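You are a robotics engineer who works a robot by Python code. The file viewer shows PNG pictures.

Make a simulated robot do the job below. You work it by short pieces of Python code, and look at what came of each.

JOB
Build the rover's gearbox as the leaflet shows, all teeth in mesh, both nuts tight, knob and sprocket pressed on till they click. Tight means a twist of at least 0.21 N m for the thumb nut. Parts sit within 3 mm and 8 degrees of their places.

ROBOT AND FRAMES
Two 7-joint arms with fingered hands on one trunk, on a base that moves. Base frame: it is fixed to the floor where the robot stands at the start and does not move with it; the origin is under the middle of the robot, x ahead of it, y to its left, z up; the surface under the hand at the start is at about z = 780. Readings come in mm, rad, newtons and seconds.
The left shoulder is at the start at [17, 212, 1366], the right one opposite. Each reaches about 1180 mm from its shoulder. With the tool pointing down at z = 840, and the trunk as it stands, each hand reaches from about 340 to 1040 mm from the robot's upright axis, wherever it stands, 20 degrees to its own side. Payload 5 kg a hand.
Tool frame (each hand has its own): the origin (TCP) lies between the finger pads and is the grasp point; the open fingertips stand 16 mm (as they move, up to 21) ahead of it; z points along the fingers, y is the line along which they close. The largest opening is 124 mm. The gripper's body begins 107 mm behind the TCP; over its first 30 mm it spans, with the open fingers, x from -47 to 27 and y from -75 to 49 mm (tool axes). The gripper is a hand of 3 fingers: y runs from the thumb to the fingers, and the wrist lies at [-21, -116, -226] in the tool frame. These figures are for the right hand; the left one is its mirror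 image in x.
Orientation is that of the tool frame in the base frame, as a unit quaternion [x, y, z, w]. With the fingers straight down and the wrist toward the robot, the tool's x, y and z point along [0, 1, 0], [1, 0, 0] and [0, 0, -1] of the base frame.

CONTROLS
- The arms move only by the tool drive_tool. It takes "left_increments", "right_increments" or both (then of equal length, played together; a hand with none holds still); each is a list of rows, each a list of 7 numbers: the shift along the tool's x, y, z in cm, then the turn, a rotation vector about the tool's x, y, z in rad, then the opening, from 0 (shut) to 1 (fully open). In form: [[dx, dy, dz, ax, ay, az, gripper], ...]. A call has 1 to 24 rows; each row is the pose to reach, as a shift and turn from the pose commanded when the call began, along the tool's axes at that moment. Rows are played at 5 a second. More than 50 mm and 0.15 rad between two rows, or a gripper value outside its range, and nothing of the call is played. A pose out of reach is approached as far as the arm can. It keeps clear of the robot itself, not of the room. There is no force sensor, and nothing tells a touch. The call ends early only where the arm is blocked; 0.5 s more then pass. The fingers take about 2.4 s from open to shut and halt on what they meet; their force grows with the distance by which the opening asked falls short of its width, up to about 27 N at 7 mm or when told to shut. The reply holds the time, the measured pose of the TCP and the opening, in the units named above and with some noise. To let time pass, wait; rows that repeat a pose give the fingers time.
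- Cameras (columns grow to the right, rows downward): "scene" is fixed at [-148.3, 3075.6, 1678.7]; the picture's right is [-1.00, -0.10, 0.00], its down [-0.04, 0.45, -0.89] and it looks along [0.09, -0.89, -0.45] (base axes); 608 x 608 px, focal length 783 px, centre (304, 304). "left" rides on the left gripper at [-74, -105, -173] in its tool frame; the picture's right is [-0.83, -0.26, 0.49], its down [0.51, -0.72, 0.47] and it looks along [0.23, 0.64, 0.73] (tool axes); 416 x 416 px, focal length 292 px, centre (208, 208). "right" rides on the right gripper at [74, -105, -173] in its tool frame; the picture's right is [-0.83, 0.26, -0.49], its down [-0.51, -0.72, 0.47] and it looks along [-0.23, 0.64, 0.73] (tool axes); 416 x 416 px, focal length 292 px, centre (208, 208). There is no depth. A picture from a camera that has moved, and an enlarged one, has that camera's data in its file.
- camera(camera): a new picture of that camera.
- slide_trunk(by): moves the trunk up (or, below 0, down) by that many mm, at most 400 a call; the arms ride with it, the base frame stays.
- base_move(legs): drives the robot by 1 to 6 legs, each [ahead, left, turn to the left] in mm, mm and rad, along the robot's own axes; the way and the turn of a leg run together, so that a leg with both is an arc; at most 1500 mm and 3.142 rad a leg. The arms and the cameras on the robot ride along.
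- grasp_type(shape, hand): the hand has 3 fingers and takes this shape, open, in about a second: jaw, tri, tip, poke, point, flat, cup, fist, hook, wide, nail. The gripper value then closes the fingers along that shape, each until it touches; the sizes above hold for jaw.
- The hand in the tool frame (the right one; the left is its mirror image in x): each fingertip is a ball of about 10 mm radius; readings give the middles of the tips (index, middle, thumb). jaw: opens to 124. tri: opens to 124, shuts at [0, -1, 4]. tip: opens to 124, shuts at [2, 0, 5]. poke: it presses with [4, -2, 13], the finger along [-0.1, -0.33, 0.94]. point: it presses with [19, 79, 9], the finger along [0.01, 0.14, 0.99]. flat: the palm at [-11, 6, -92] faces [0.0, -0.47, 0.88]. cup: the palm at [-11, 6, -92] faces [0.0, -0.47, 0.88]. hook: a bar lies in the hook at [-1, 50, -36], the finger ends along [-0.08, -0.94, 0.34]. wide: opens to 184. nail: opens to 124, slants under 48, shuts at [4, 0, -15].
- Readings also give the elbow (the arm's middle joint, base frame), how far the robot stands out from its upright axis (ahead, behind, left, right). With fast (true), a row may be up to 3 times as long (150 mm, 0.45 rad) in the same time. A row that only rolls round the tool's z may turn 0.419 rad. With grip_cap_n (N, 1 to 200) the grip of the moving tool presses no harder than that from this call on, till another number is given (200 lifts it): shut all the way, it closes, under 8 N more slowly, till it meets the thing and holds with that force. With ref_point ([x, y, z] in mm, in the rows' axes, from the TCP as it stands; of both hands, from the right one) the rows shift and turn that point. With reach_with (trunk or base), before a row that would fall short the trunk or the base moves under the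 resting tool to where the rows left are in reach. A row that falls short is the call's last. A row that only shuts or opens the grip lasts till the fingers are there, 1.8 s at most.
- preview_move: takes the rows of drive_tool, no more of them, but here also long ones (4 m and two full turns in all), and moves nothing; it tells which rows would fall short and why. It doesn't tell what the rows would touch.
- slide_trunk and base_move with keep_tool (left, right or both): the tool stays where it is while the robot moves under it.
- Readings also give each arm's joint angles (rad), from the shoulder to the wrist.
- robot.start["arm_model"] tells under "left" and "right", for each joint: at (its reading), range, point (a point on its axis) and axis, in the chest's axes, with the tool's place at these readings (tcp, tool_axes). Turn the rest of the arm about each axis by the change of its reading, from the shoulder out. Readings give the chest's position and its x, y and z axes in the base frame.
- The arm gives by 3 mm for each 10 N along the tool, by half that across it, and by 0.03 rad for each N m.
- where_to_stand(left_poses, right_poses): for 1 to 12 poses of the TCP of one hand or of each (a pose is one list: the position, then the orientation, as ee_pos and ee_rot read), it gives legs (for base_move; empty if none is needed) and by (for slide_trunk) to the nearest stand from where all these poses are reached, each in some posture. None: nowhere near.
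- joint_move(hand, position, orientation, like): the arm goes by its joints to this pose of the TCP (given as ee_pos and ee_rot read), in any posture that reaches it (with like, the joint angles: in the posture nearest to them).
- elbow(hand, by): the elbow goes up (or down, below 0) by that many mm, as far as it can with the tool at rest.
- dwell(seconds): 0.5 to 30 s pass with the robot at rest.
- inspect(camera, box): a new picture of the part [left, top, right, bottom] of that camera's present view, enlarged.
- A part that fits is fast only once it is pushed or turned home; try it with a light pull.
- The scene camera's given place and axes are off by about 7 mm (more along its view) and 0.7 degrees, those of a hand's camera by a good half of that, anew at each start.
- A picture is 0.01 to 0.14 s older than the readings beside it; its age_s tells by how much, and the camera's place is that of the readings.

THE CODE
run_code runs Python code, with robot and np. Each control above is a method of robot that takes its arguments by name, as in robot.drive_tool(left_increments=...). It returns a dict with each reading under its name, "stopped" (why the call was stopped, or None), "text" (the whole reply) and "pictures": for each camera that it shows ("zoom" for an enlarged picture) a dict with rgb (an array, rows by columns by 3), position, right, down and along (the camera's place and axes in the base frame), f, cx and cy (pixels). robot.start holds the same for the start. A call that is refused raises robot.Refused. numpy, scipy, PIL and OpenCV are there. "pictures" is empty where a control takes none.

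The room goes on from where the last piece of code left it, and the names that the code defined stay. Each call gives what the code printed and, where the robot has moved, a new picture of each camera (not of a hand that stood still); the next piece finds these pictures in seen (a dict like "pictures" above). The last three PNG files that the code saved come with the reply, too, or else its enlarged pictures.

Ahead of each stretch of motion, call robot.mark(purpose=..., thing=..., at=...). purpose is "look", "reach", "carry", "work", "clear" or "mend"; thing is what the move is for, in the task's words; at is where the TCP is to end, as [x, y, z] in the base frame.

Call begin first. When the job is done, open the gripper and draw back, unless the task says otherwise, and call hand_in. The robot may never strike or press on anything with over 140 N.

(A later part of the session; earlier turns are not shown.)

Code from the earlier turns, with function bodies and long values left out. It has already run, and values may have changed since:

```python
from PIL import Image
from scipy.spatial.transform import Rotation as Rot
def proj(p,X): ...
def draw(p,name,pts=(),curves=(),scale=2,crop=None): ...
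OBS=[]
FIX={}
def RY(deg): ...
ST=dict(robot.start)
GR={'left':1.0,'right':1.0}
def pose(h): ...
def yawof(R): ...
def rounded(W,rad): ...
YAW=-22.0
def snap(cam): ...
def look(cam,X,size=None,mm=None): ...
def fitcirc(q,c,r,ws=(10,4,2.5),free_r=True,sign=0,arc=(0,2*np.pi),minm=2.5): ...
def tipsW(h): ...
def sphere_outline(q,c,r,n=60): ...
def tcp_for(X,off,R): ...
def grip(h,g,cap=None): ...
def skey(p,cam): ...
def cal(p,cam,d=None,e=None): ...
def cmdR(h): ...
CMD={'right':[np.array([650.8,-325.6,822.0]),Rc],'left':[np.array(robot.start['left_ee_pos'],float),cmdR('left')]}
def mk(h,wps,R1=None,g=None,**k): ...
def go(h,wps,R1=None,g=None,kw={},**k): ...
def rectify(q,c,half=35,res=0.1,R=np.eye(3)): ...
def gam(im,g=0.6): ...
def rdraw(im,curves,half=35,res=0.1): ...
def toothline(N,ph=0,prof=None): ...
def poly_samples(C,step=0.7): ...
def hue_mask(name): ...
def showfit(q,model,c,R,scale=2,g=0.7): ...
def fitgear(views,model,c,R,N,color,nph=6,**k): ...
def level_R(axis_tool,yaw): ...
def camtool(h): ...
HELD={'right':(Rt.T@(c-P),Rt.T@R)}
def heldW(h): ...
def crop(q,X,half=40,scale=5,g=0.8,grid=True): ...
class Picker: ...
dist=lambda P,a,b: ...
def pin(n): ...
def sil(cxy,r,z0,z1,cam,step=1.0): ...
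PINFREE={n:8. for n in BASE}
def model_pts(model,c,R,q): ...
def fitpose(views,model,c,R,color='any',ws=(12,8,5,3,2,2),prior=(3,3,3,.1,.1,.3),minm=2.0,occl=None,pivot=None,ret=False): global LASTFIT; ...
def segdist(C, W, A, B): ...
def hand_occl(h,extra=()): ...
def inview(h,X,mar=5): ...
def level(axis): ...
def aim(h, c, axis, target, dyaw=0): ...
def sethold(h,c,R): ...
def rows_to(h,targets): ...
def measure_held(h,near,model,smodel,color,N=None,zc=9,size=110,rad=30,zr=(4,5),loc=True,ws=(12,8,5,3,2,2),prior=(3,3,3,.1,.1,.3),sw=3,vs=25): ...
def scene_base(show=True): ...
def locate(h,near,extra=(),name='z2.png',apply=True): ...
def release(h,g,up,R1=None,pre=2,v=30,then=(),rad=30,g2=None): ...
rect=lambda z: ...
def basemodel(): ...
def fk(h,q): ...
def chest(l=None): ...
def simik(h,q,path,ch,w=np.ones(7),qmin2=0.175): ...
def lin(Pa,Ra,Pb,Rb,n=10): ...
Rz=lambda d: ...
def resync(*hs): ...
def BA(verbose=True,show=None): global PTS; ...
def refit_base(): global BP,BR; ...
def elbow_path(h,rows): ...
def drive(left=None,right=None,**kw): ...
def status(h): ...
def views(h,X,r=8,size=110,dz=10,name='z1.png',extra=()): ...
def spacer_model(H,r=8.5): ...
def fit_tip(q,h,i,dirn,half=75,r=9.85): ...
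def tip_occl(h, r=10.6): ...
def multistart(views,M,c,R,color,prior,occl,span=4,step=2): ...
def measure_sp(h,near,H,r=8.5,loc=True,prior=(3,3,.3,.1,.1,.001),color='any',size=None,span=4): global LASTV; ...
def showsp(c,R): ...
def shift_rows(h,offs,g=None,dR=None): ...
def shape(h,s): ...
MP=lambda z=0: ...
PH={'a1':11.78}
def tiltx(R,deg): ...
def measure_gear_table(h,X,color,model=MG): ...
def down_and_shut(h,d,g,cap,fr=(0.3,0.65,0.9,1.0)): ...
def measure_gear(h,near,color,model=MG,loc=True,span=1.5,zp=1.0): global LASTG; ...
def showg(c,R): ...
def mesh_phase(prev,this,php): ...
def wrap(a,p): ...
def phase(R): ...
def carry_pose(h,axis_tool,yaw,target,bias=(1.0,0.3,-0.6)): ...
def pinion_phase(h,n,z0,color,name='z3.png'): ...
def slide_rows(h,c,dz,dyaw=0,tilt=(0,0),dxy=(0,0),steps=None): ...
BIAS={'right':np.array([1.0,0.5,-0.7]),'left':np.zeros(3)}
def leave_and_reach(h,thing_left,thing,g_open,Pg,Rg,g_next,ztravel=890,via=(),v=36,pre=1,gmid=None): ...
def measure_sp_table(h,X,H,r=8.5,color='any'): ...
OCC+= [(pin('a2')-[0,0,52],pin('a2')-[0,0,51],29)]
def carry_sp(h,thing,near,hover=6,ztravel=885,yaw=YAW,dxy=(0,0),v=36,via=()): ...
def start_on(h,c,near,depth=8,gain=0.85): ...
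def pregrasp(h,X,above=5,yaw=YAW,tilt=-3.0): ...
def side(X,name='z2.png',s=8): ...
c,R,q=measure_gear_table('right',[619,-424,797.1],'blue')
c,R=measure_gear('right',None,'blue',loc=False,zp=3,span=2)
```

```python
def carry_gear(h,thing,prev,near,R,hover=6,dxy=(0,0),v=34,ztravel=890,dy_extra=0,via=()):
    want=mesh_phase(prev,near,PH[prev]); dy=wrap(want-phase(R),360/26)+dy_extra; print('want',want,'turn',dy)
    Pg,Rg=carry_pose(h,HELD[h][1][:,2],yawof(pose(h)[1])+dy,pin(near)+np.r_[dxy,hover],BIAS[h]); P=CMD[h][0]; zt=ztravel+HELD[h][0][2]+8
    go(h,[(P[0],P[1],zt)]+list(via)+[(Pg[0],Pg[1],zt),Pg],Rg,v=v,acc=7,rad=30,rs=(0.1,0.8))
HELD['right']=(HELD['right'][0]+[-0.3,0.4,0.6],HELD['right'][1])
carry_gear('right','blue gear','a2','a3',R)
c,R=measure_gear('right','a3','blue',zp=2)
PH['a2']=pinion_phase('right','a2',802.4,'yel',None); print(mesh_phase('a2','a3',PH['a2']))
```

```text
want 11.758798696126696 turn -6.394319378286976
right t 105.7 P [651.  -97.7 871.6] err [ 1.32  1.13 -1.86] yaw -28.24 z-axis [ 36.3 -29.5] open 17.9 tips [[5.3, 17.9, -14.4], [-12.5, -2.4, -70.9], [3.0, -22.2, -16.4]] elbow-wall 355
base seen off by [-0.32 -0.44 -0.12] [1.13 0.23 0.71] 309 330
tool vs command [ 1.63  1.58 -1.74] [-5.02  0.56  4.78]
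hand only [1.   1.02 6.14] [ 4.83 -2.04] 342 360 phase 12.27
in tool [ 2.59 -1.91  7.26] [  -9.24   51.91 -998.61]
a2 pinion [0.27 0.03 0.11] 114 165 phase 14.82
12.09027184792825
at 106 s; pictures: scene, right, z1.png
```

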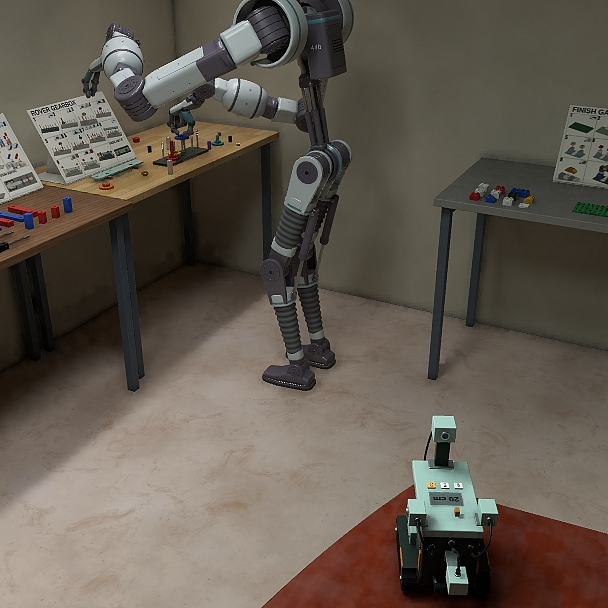

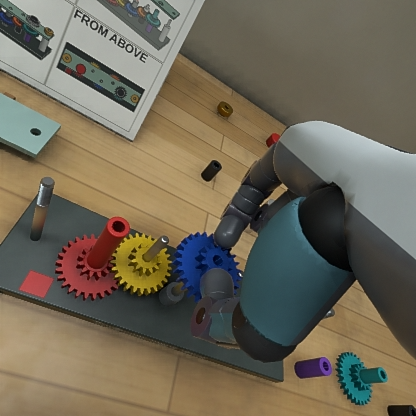

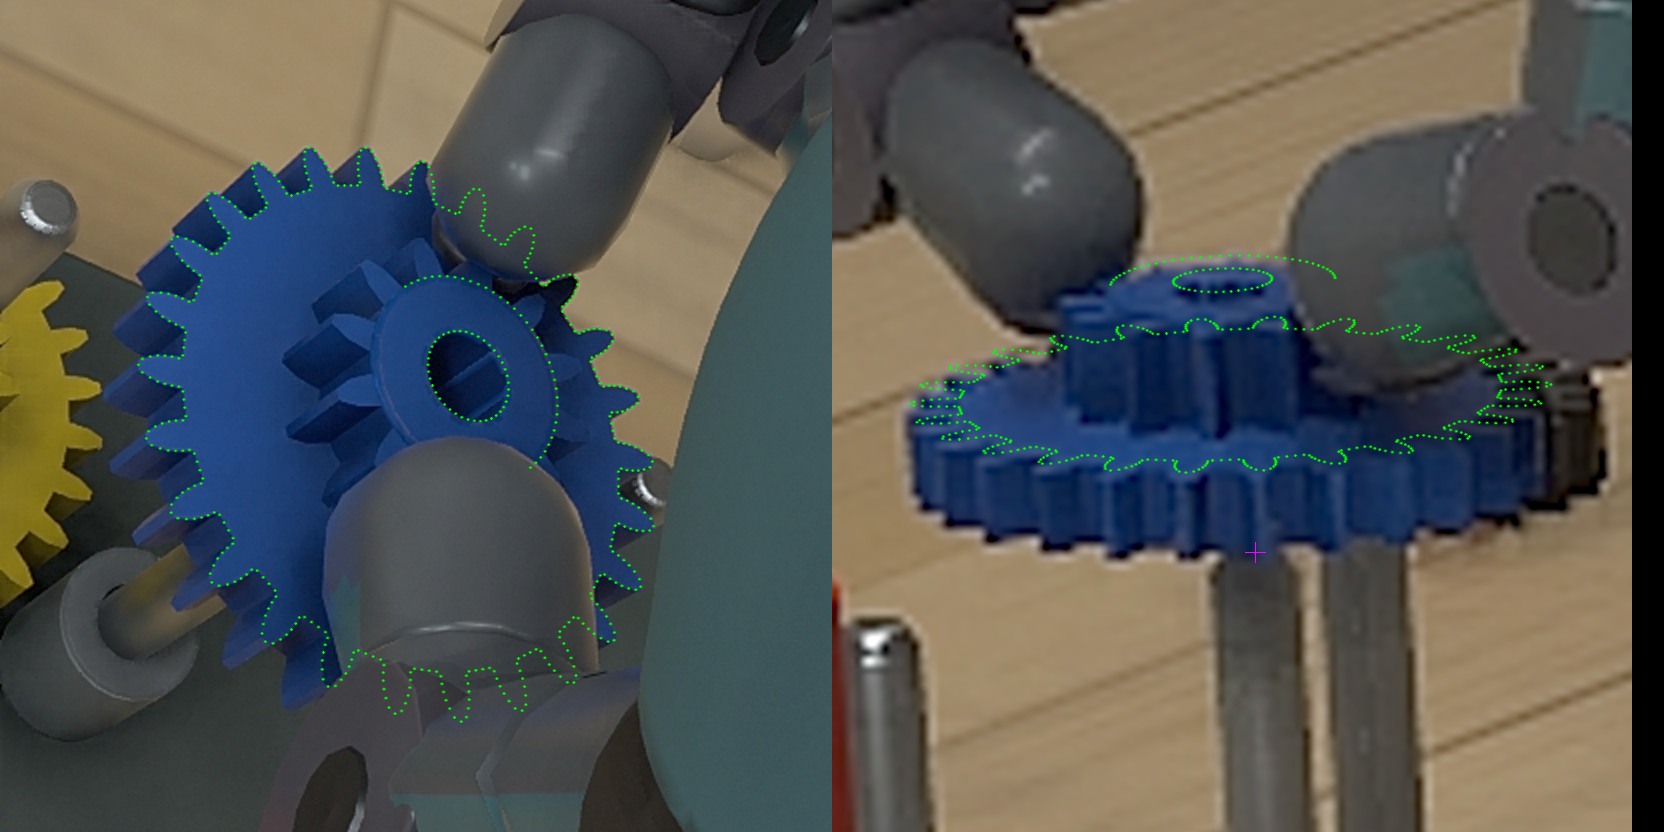

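```python
start_on('right',c+[0.25,-0.35,-0.6],'a3')
c,R=measure_gear('right','a3','blue',zp=2)
d=c-pin('a3')
if d[2]<-5 and np.hypot(*d[:2])<1.5:
    dy=wrap(mesh_phase('a2','a3',15.1)-phase(R),360/26); print('trim',dy)
    drive(right=slide_rows('right',c+[0,0,14],-46.6-d[2]+0.4,dy,(0,0.008),steps=[0.12,0.36,0.6,0.78,0.9,1.0])); status('right')
    c,R=measure_gear('right','a3','blue',zp=2)
```

```text
right t 107.0 P [649.3 -97.7 858.4] err [ 0.69  1.7  -1.52] yaw -28.24 z-axis [ 36.3 -29.5] open 17.9 tips [[5.3, 17.9, -14.4], [-12.5, -2.4, -70.9], [3.0, -22.2, -16.4]] elbow-wall 354
base seen off by [ 0.52 -0.13  0.32] [ 0.35 -0.14  0.66] 314 341
tool vs command [ 0.16  1.83 -1.84] [-4.24  0.93  4.83]
hand only [-0.63  0.51 -7.63] [  1.52 -11.96] 346 357 phase 12.27
in tool [ 2.85 -1.03  7.42] [ -19.03   53.   -998.41]
trim -0.3102953159132511
right t 108.7 P [650.2 -98.9 819.7] err [ 1.59  0.47 -1.62] yaw -28.77 z-axis [ 43.5 -18.4] open 18.1 tips [[5.3, 17.9, -14.4], [-12.5, -2.4, -70.9], [3.0, -22.2, -16.4]] elbow-wall 359
base seen off by [0.09 0.21 0.39] [1.67 1.75 1.08] 295 323
tool vs command [ 1.57  0.19 -2.01] [-1.14 -4.51  0.84]
hand only [ -0.61   0.52 -45.91] [-0.61 -3.22] 305 322 phase 11.73
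in tool [ 3.5  -3.04  6.88] [   1.     50.31 -998.73]
at 109 s; pictures: scene, right, z1.png
```

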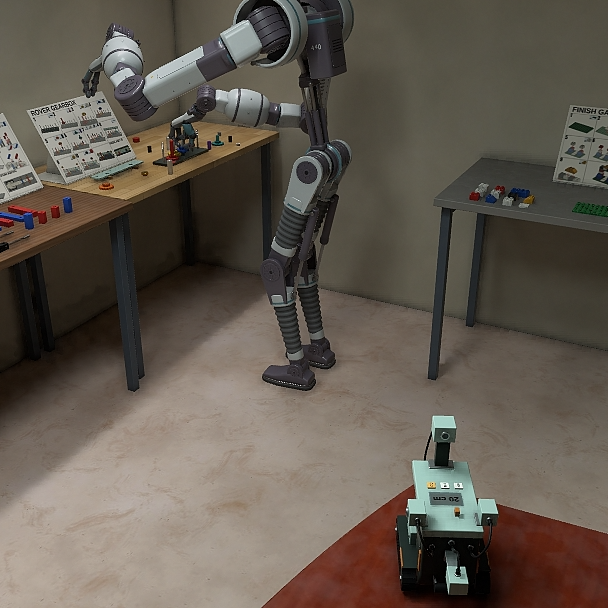

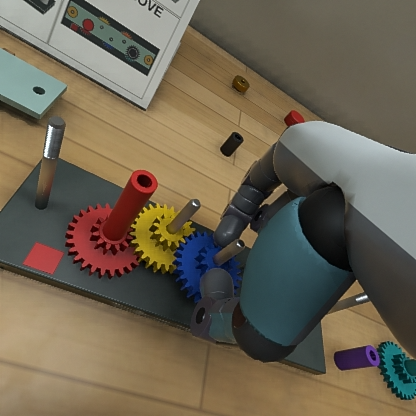

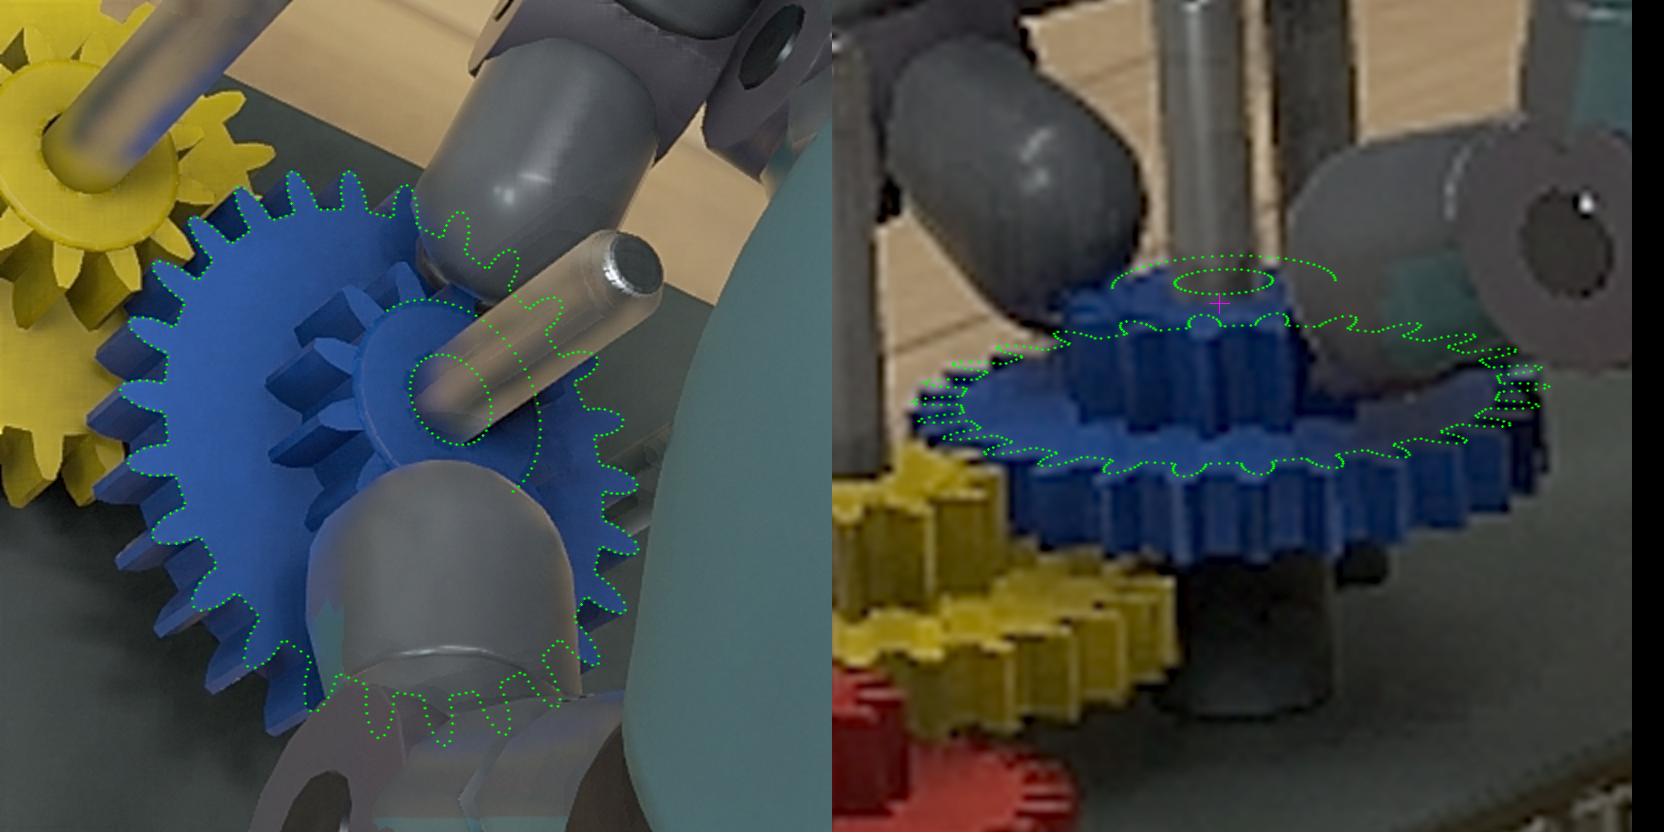

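```python
PINFREE['a3']=39
OCC+= [(pin('a3')-[0,0,43],pin('a3')-[0,0,42],29)]
BIAS['right']=np.array([1.1,0.8,-1.0])
Pg,Rg=pregrasp('right',PTS['bk1'])
leave_and_reach('right','blue gear','black spacer',0.3,Pg,Rg,0.22,ztravel=880)
c,R,t,mid=measure_sp_table('right',PTS['bk1'],27)
```

```text
right t 112.6 P [ 814.2 -182.9  807.3] err [ 0.29  0.82 -1.48] yaw -22.44 z-axis [ 48.8 -15.4] open 27.6 tips [[4.1, 24.4, -13.8], [-13.3, -4.8, -56.7], [2.3, -24.2, -17.3]] elbow-wall 408
[ 816.4  -179.67  779.05] 124 130 top in tool [3.82 0.74 1.3 ]
tips (array([  4.51,  25.74, -13.8 ]), np.float64(0.7575757575757576)) (array([  3.36, -23.36, -17.3 ]), np.float64(0.918918918918919))
at 113 s; pictures: scene, right, z1.png
```

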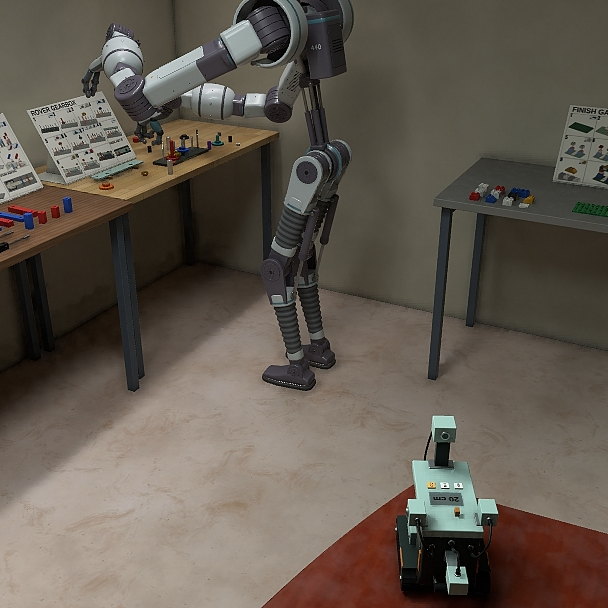

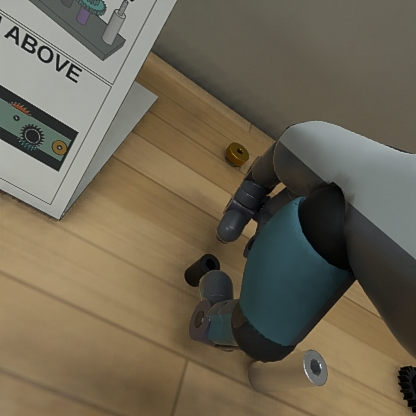

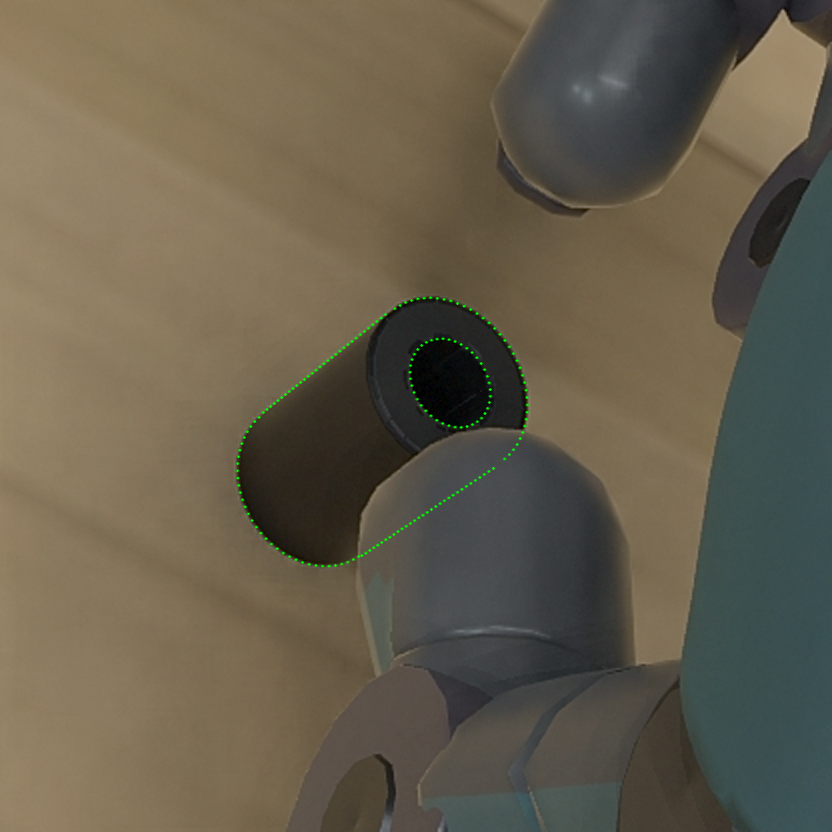

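```python
def gap(h): T=ST[h+'_fingertips']; return T[0][1]-T[2][1]
down_and_shut('right',[0.4,1.4,21.0],0.22,5)
c,R,t,mid=measure_sp_table('right',c+[0,0,27],27); sethold('right',c,R)
if 28<gap('right')<35:
    carry_sp('right','black spacer','a4')
    c,R=measure_sp('right','a4',27)
```

```text
right t 115.1 P [ 818.  -183.   786.7] err [ 1.62  1.28 -1.18] yaw -22.27 z-axis [ 50. -17.] open 10.4 tips [[6.1, 13.8, -13.7], [-12.6, -5.0, -63.8], [3.0, -19.2, -17.6]] elbow-wall 410
[ 814.86 -179.91  779.06] 71 96 top in tool [  1.73  -3.05 -19.54]
tips (array([  6.48,  14.24, -13.7 ]), np.float64(0.6111111111111112)) (array([  2.49, -20.6 , -17.6 ]), np.float64(0.8888888888888888))
in tool [ 1.65 -4.47  7.42] [   3.16   53.28 -998.57]
right t 117.9 P [ 653.4 -137.2  871.1] err [ 1.39  0.71 -1.77] yaw -21.86 z-axis [ 43.9 -18.6] open 8.9 tips [[6.1, 13.8, -13.7], [-12.3, -4.7, -68.4], [3.4, -18.2, -16.6]] elbow-wall 322
base seen off by [-0.8   0.51  0.51] [-0.64  0.69  0.24] 303 323
tool vs command [ 2.18  0.19 -2.28] [-1.01  6.    2.16]
hand only [ 2.2  -0.96  4.98] [ 47.99 -17.89] 85 111
in tool [ 1.78 -3.25  7.24] [   1.25   99.17 -995.07]
at 118 s; pictures: scene, right, z1.png
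```

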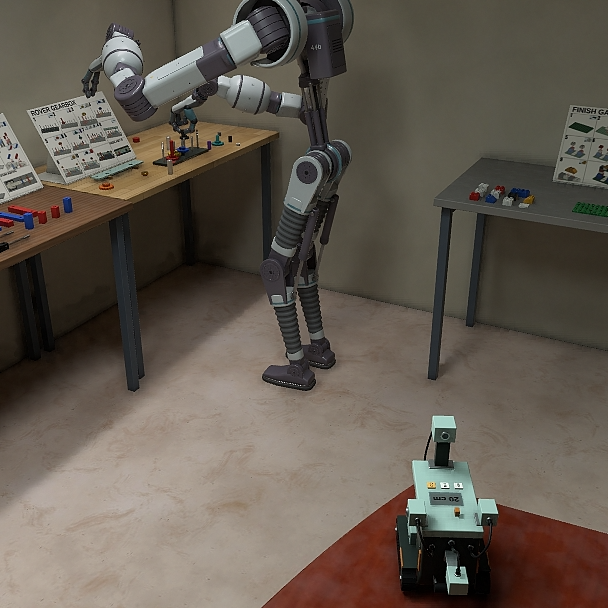

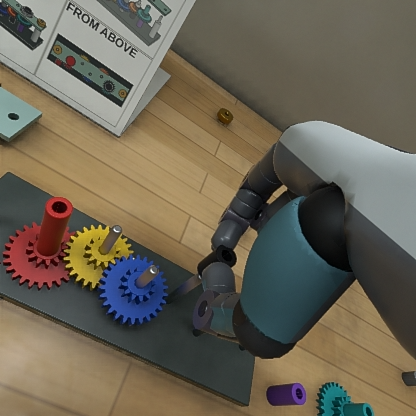

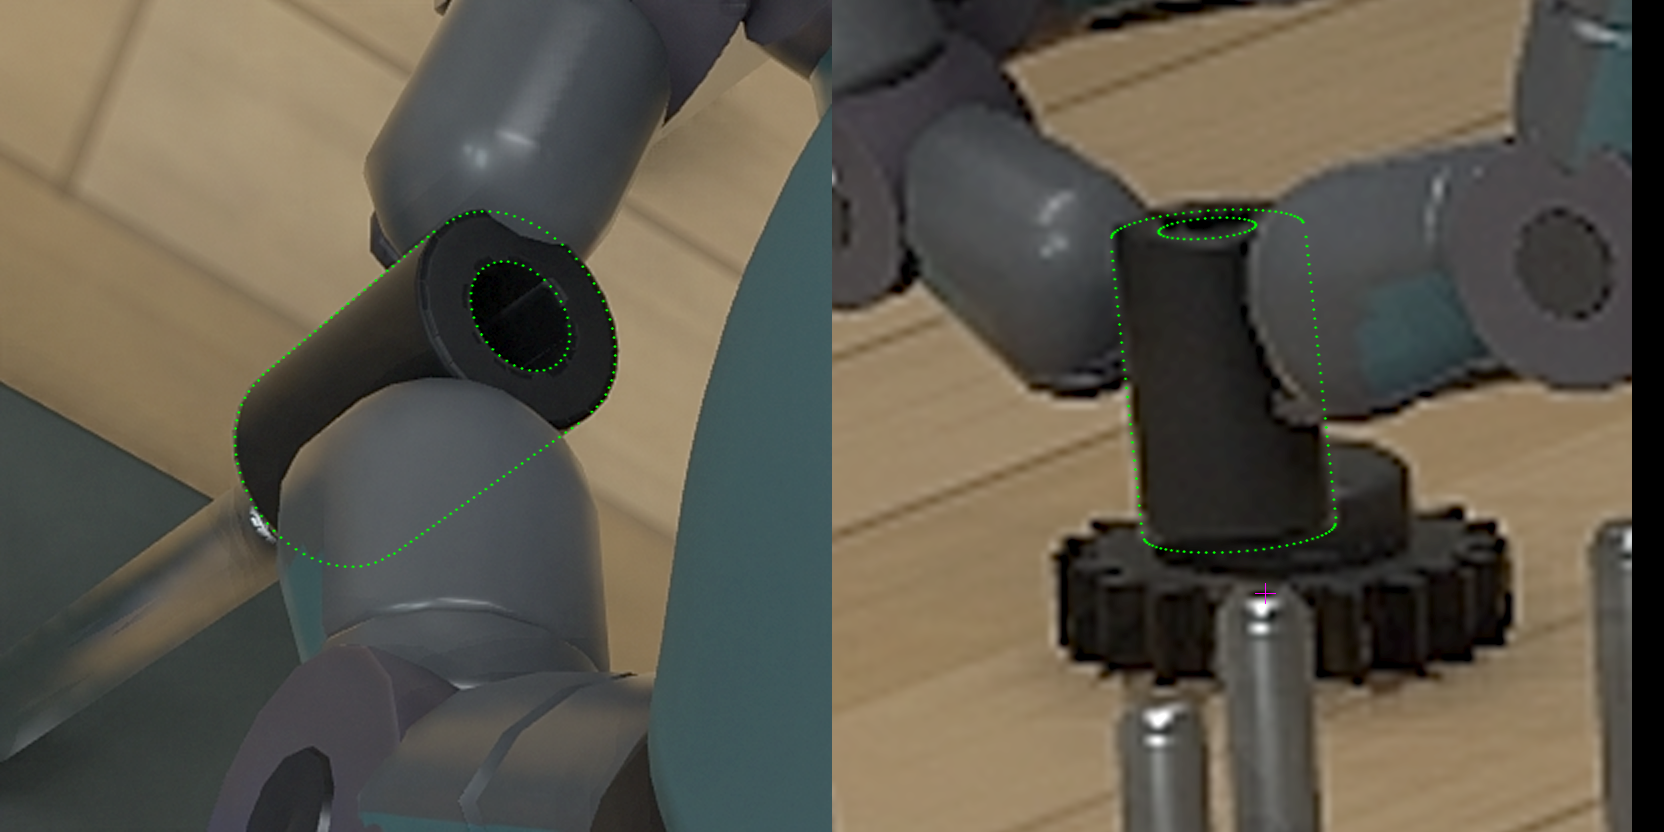

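```python
PH['a3']=pinion_phase('right','a3',811.4,'blue',None)
ax=R[:,2].copy()
start_on('right',c+[-0.1,0.1,0.2],'a4',gain=0.9)
c,R=measure_sp('right','a4',27,span=2)
d=c-pin('a4'); ok=d[2]<-5 and np.hypot(*d[:2])<1.6
def slide_level(h,c,axis,zs,frac=1.0,pivot=8):
    P,Rc=CMD[h]; rv=Rot.from_matrix(level(axis)).as_rotvec()*frac; pv=c+np.array(axis)*pivot; T=[]
    for i,z in enumerate(zs):
        D=Rot.from_rotvec(rv*min(1,(i+1)/2)).as_matrix(); T.append((pv+D@(P-pv)+[0,0,z],D@Rc,None))
    drive(**{h:rows_to(h,T)}); status(h)
print(ok)
```

```text
a3 pinion [0.05 0.08 0.06] 104 147 phase 8.05
right t 119.2 P [ 652.3 -136.2  858.7] err [ 2.18  0.93 -0.98] yaw -21.86 z-axis [ 43.9 -18.6] open 8.9 tips [[6.1, 13.8, -13.7], [-12.3, -4.7, -68.4], [3.4, -18.2, -16.6]] elbow-wall 322
base seen off by [-0.28 -0.22  0.59] [-0.   3.6  0.6] 246 254
tool vs command [ 2.45  1.15 -1.57] [-1.65  3.1   1.8 ]
hand only [-0.45 -0.01 -7.37] [26.87 -7.11] 105 108
in tool [ 0.65 -3.93  7.07] [   3.89   78.55 -996.9 ]
True
at 119 s; pictures: scene, right, z1.png
```

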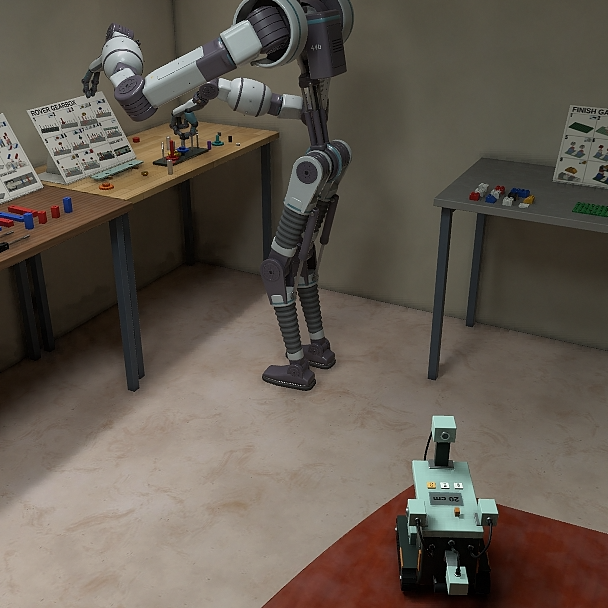

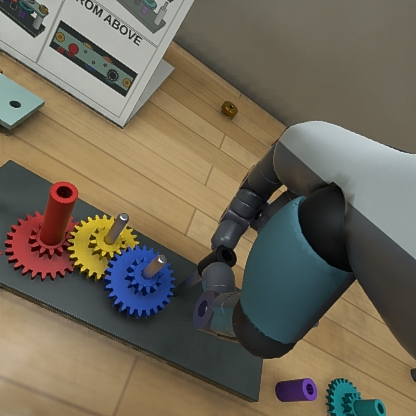

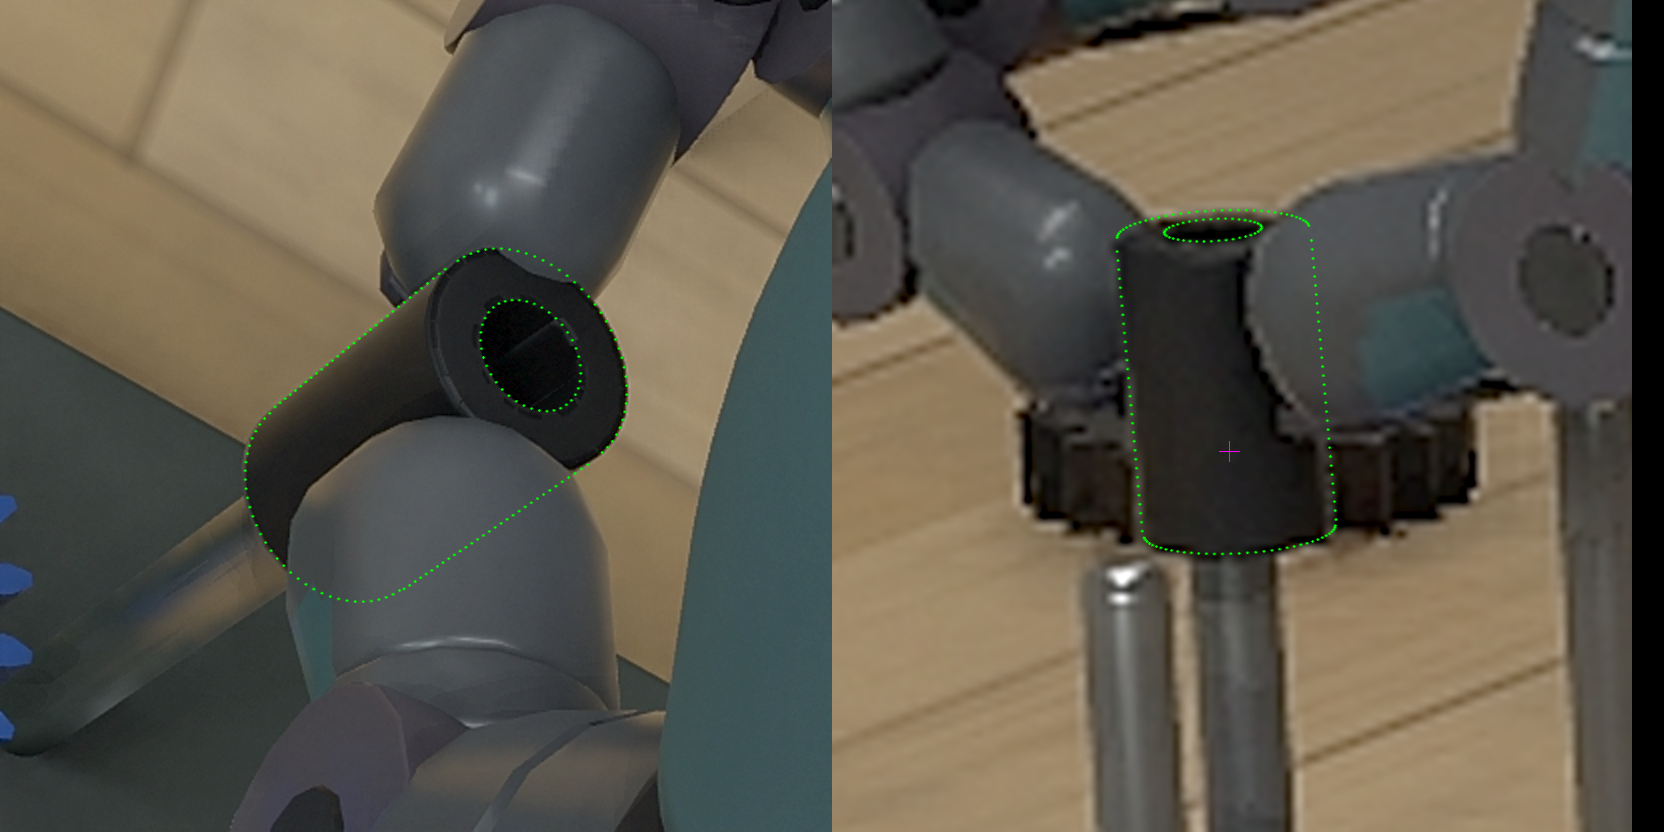

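```python
slide_level('right',c,R[:,2],[-4,-11,-20,-28,-33])
robot.mark(purpose='reach',thing='orange gear',at=[841,338,785])
shape('left','nail')
BIAS['left']=np.array([0,0,-0.7])
Pl,Rl=pregrasp('left',PTS['org'])
rowsL=mk('left',[(Pl[0]+5,Pl[1]-30,900),Pl],Rl,0.27,v=34,acc=9,rad=70,gs=(0,0.8),rs=(0,0.8))
P=CMD['right'][0]; GR['right']=0.22
rowsR=[[0,0,0,0,0,0,0.22]]*2+mk('right',[(P[0],P[1],908),(600,-420,905)],tiltx(RY(YAW),-5),0.22,v=34,acc=9,rad=28)
print(len(rowsL),len(rowsR),elbow_path('left',rowsL)[-1])
print(robot.preview_move(left_increments=rowsL)['text'])
drive(left=rowsL,right=rowsR); status('left'); status('right')
c,R,q=measure_gear_table('left',PTS['org'],'org')
print(fit_tip(q,'left',0,[0,-1,0.6]),fit_tip(q,'left',2,[0,1,0.3],r=10.6)); side(c)
```

```text
right t 120.6 P [ 650.7 -135.9  824.9] err [ 0.6   1.23 -1.81] yaw -21.87 z-axis [ 74.9 -21.7] open 8.9 tips [[6.1, 13.8, -13.7], [-12.3, -4.7, -68.4], [3.4, -18.2, -16.6]] elbow-wall 325
left t 121.5 P [ 898.5   74.1 1070.3] err [0.2 0.  0. ] yaw -21.70 z-axis [0. 0.] open 116.0 tips [[-0.7, 69.7, 3.1], [13.7, -4.5, -55.1], [-0.4, -72.5, 2.1]] elbow-wall 325
15 16 (array([ 0.63,  0.94, -0.85,  1.79,  0.43, -0.91,  0.87]), array([ 488.02,  765.15, 1102.12]))
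every row is in reach
left fingertips at the last pose, as now bent (base frame): [[907.0, 310.0, 800.0], [841.0, 352.0, 856.0], [776.0, 365.0, 794.0]]
left t 125.5 P [843.1 337.3 800.5] err [ 0.61 -0.16  0.92] yaw -21.86 z-axis [ 52.8 -17.4] open 34.2 tips [[-3.7, 27.3, -15.4], [13.3, -3.7, -56.6], [-3.9, -27.0, -16.5]] elbow-wall 204
right t 125.5 P [ 601.5 -418.5  904.5] err [ 1.5  1.5 -0.5] yaw -22.22 z-axis [ 83.8 -28. ] open 27.4 tips [[4.2, 23.4, -14.0], [-13.5, -5.2, -57.3], [3.4, -25.1, -17.2]] elbow-wall 204
[838.84 333.82 779.17] 372 382 phase 2.0404703102023847 hub top in tool [-4.83 -2.84  3.16]
(array([ -7.69,  23.45, -15.4 ]), np.float64(0.84375)) (array([ -3.94, -26.5 , -16.5 ]), np.float64(0.7368421052631579))
at 126 s; pictures: scene, right, left, z1.png, z2.png
```

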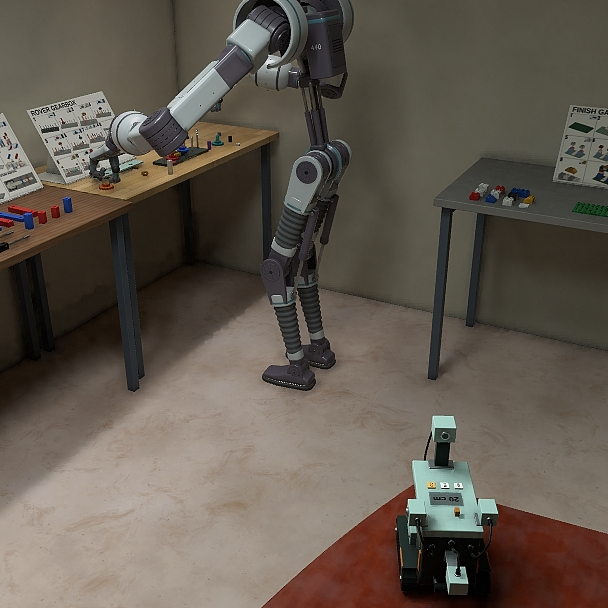

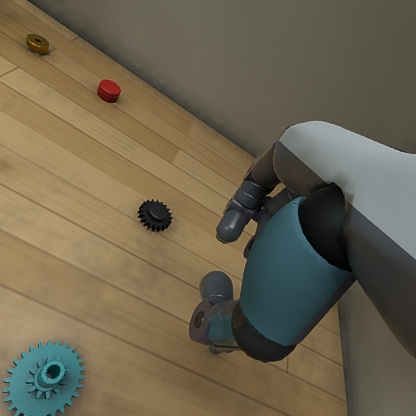

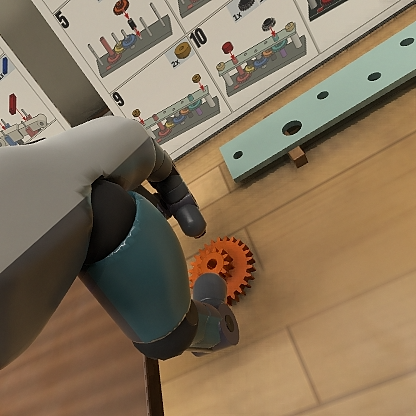

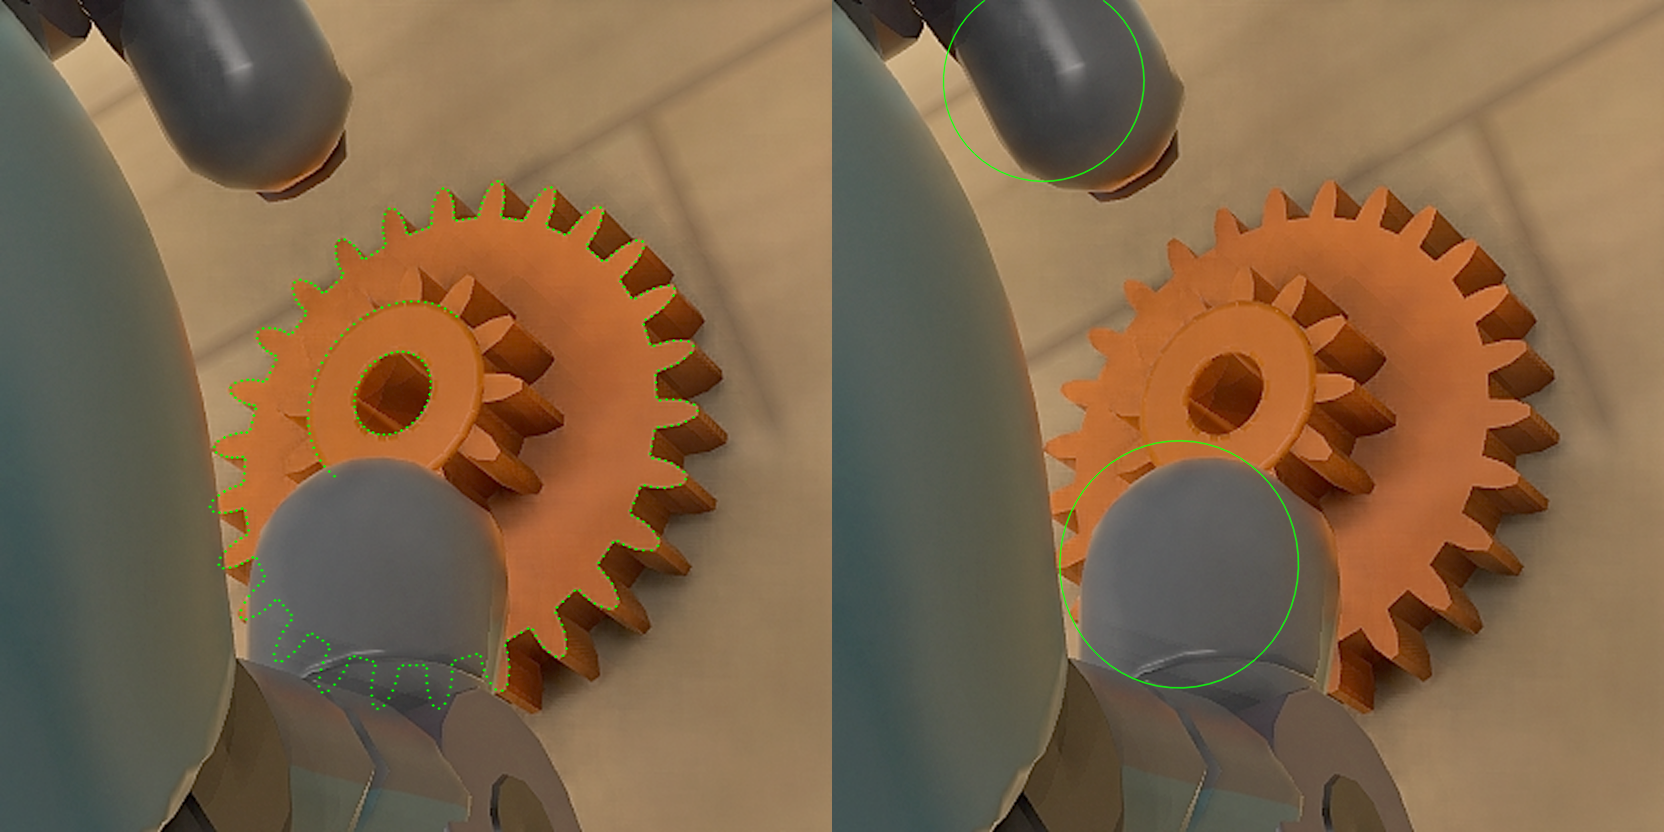

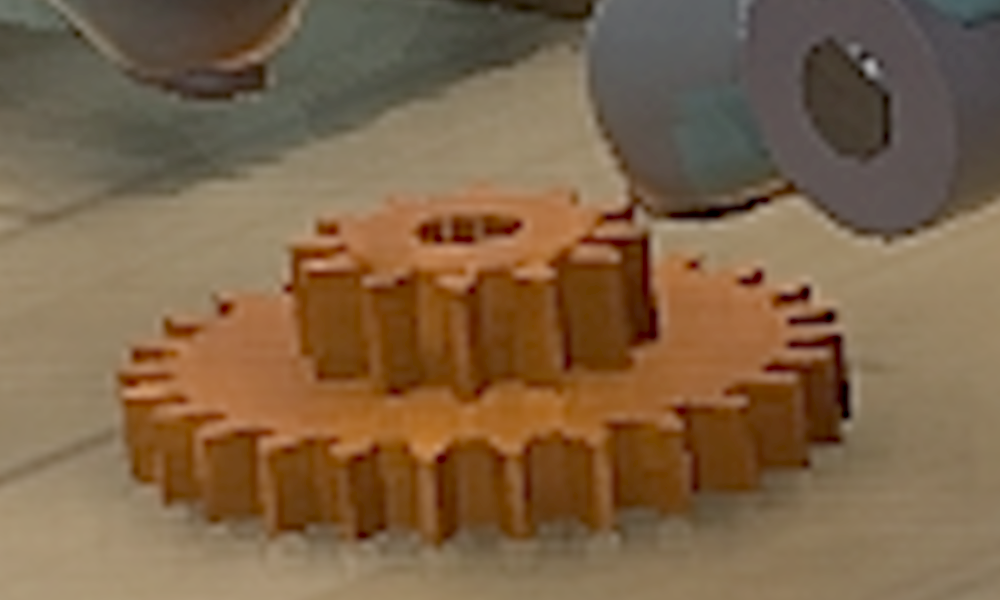

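```python
qo=q; names=['h1','h2','h3','h4','h5']
V7={n:look('left',PTS[n]) for n in names if inview('left',PTS[n])}
pk1=Picker([(V7[n],'left',n,PTS[n]) for n in V7],80,2.5,3,'z1.png')
pt=look('left',pose('left')[0]+[0,0,12],size=130); qt=cal(pt,'left')
_tips=[list(t) for t in ST['left_fingertips']]
ST['left_fingertips']=[list(np.array(t)+[-3.5,-3.5,0]) for t in _tips]
fa,fb=fit_tip(qt,'left',0,[0,-1,0.6]),fit_tip(qt,'left',2,[0,1,0.3],r=10.6); ST['left_fingertips']=_tips; print(fa,fb)
P,Rt=camtool('left'); Image.fromarray(gam(draw(qt,None,curves=[sphere_outline(qt,P+Rt@fa[0],9.85),sphere_outline(qt,P+Rt@fb[0],10.6)],scale=2),.7)).save('z2.png')
```

```text
(array([ -7.76,  23.39, -15.4 ]), np.float64(0.7142857142857143)) (array([ -5.85, -30.43, -16.5 ]), np.float64(0.9444444444444444))
at 126 s; pictures: z1.png, z2.png
```

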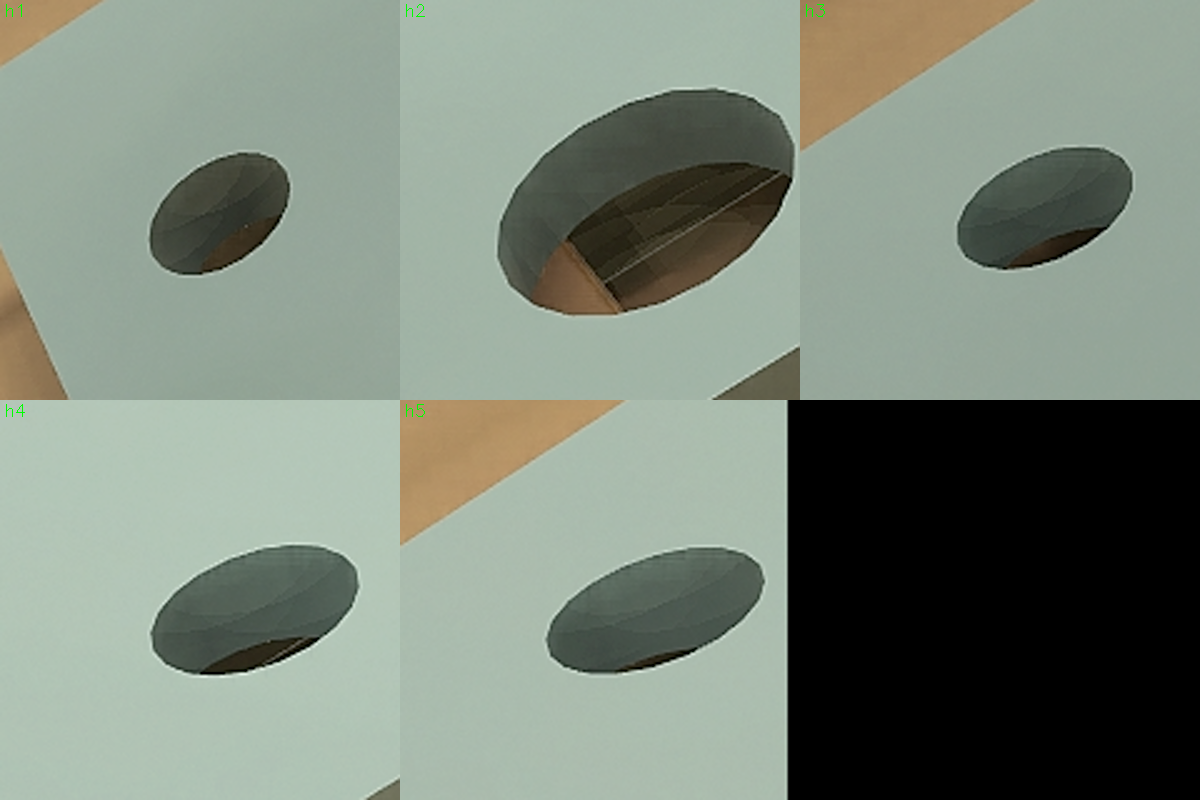

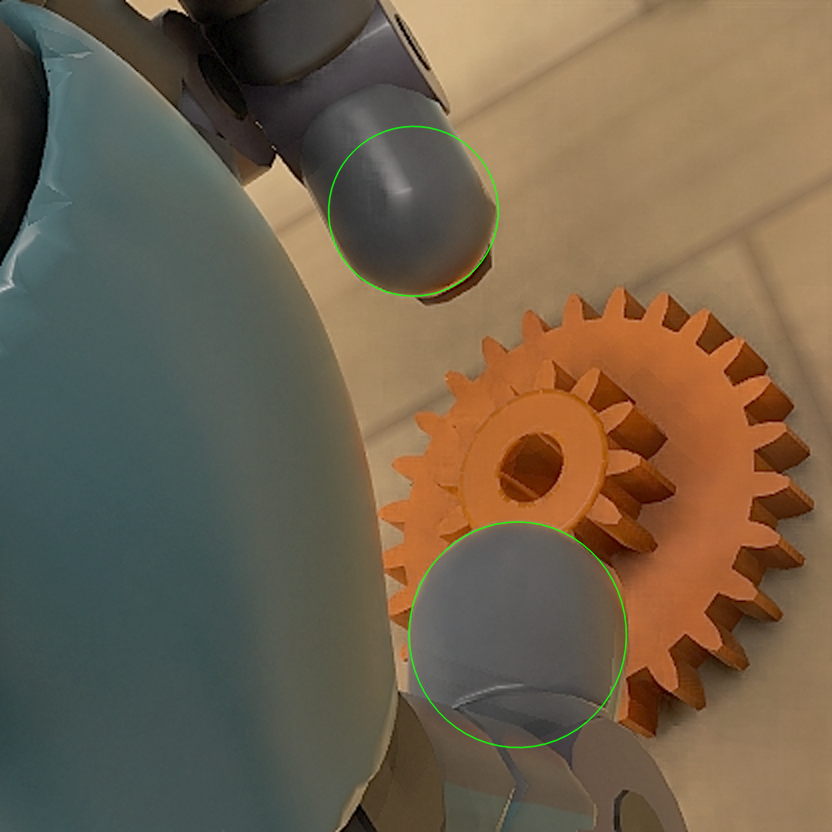

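```python
pk1.add([(220,213),(646,201),(1045,208),(255,610),(655,610)],0.6)
u,v=proj(qt,c+[0,0,18]); OBS.append((pt,'left','org',u,v,0.5))
T=tipsW('left')
for nm,f,t in(('lni',fa,T[0]),('lnt',fb,T[2])):
    u,v=proj(qt,P+Rt@f[0]); OBS.append((pt,'left',nm,u,v,1.0)); FIX[nm]=(t,1.0); PTS[nm]=t.copy()
snap('right'); ptl=look('right',PTS['teal']); qq=cal(ptl,'right'); ct,rt,okk=fitcirc(qq,PTS['teal'],4.27,ws=(20,10,5,3,2),free_r=False); print(ct,okk)
if okk>0.6: u,v=proj(qq,ct); OBS.append((ptl,'right','teal',u,v,0.6))
BA(show=['org','teal','h1','h2','h3','h4','h5','h6','h7','so1','nut1','pur']); refit_base()
c,R,q=measure_gear_table('left',PTS['org'],'org'); qt=cal(pt,'left')
print(fit_tip(qt,'left',0,[0,-1,0.6]),fit_tip(qt,'left',2,[0,1,0.3],r=10.6))
```

```text
[ 547.66 -335.8   820.23] 0.25555555555555554
scene [ 1.58 -1.64  0.45] [10.21  4.53 -1.73] sd [3.75 2.71 4.7 ] [0.76 1.1  1.16]
left [-3.26  0.87 -4.66] [-1.55  5.22 -7.03] sd [1.1  1.01 0.97] [2.1  2.49 1.79]
right [-1.22 -1.35 -4.66] [-2.48 -2.71 -6.25] sd [0.92 0.72 0.93] [1.36 1.49 1.49]
left [ 703.3   20.2 1243.2] [ 0.35  0.17 -0.26] [-0.53  0.93  0.96]
left [708.9 311.7 966. ] [-0.54 -0.18  0.21] [-0.09 -1.09 -2.31]
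left [ 772.9   45.4 1243.7] [ 0.01  0.05 -0.06] [0.38 0.92 0.14]
right [ 504.7 -450.1 1211.2] [-0.08  0.17 -0.11] [-0.27  0.59 -2.29]
right [ 580.9 -218.   992.9] [ 0.77 -0.25 -0.51] [ 0.15 -0.55  1.2 ]
right [ 584.5 -220.1 1068. ] [0.5  0.19 0.47] [ 0.24  0.21 -0.38]
right [ 590.1   83.8 1106.6] [-0.4  -0.29  0.55] [-0.12  0.53 -1.43]
right [ 596.2 -155.6 1086. ] [-0.33 -0.32 -0.32] [-0.26 -1.34  0.5 ]
right [ 659.5 -245.3  975.7] [-0.45  0.43 -0.13] [-0.13  0.08  1.28]
{'h1': [903.7, 252.0, 798.1], 'h2': [878.0, 208.0, 797.8], 'h3': [877.9, 169.3, 797.8], 'h4': [850.8, 141.6, 797.8], 'h5': [850.7, 102.9, 797.9], 'h6': [823.5, 75.2, 798.0], 'h7': [811.3, 25.9, 797.9], 'nut1': [741.5, 163.0, 794.3], 'org': [841.3, 335.0, 798.0], 'pur': [569.1, -251.3, 815.9], 'so1': [647.9, 130.5, 835.8], 'teal': [549.1, -336.8, 821.0]}
rms 0.5203431916173704 [('right', 'red', array([-2.71,  0.69])), ('right', 'knob', array([-0.22,  2.91]))]
[703.29  15.64 792.96] -22.069517488866182 0.21939842669689824
[841.33 334.95 780.04] 369 391 phase 2.2558912356852296 hub top in tool [-3.38 -1.33  2.67]
(array([ -5.95,  25.35, -15.4 ]), np.float64(0.8)) (array([ -4.09, -28.59, -16.5 ]), np.float64(0.9722222222222222))
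at 126 s; pictures: z1.png
```

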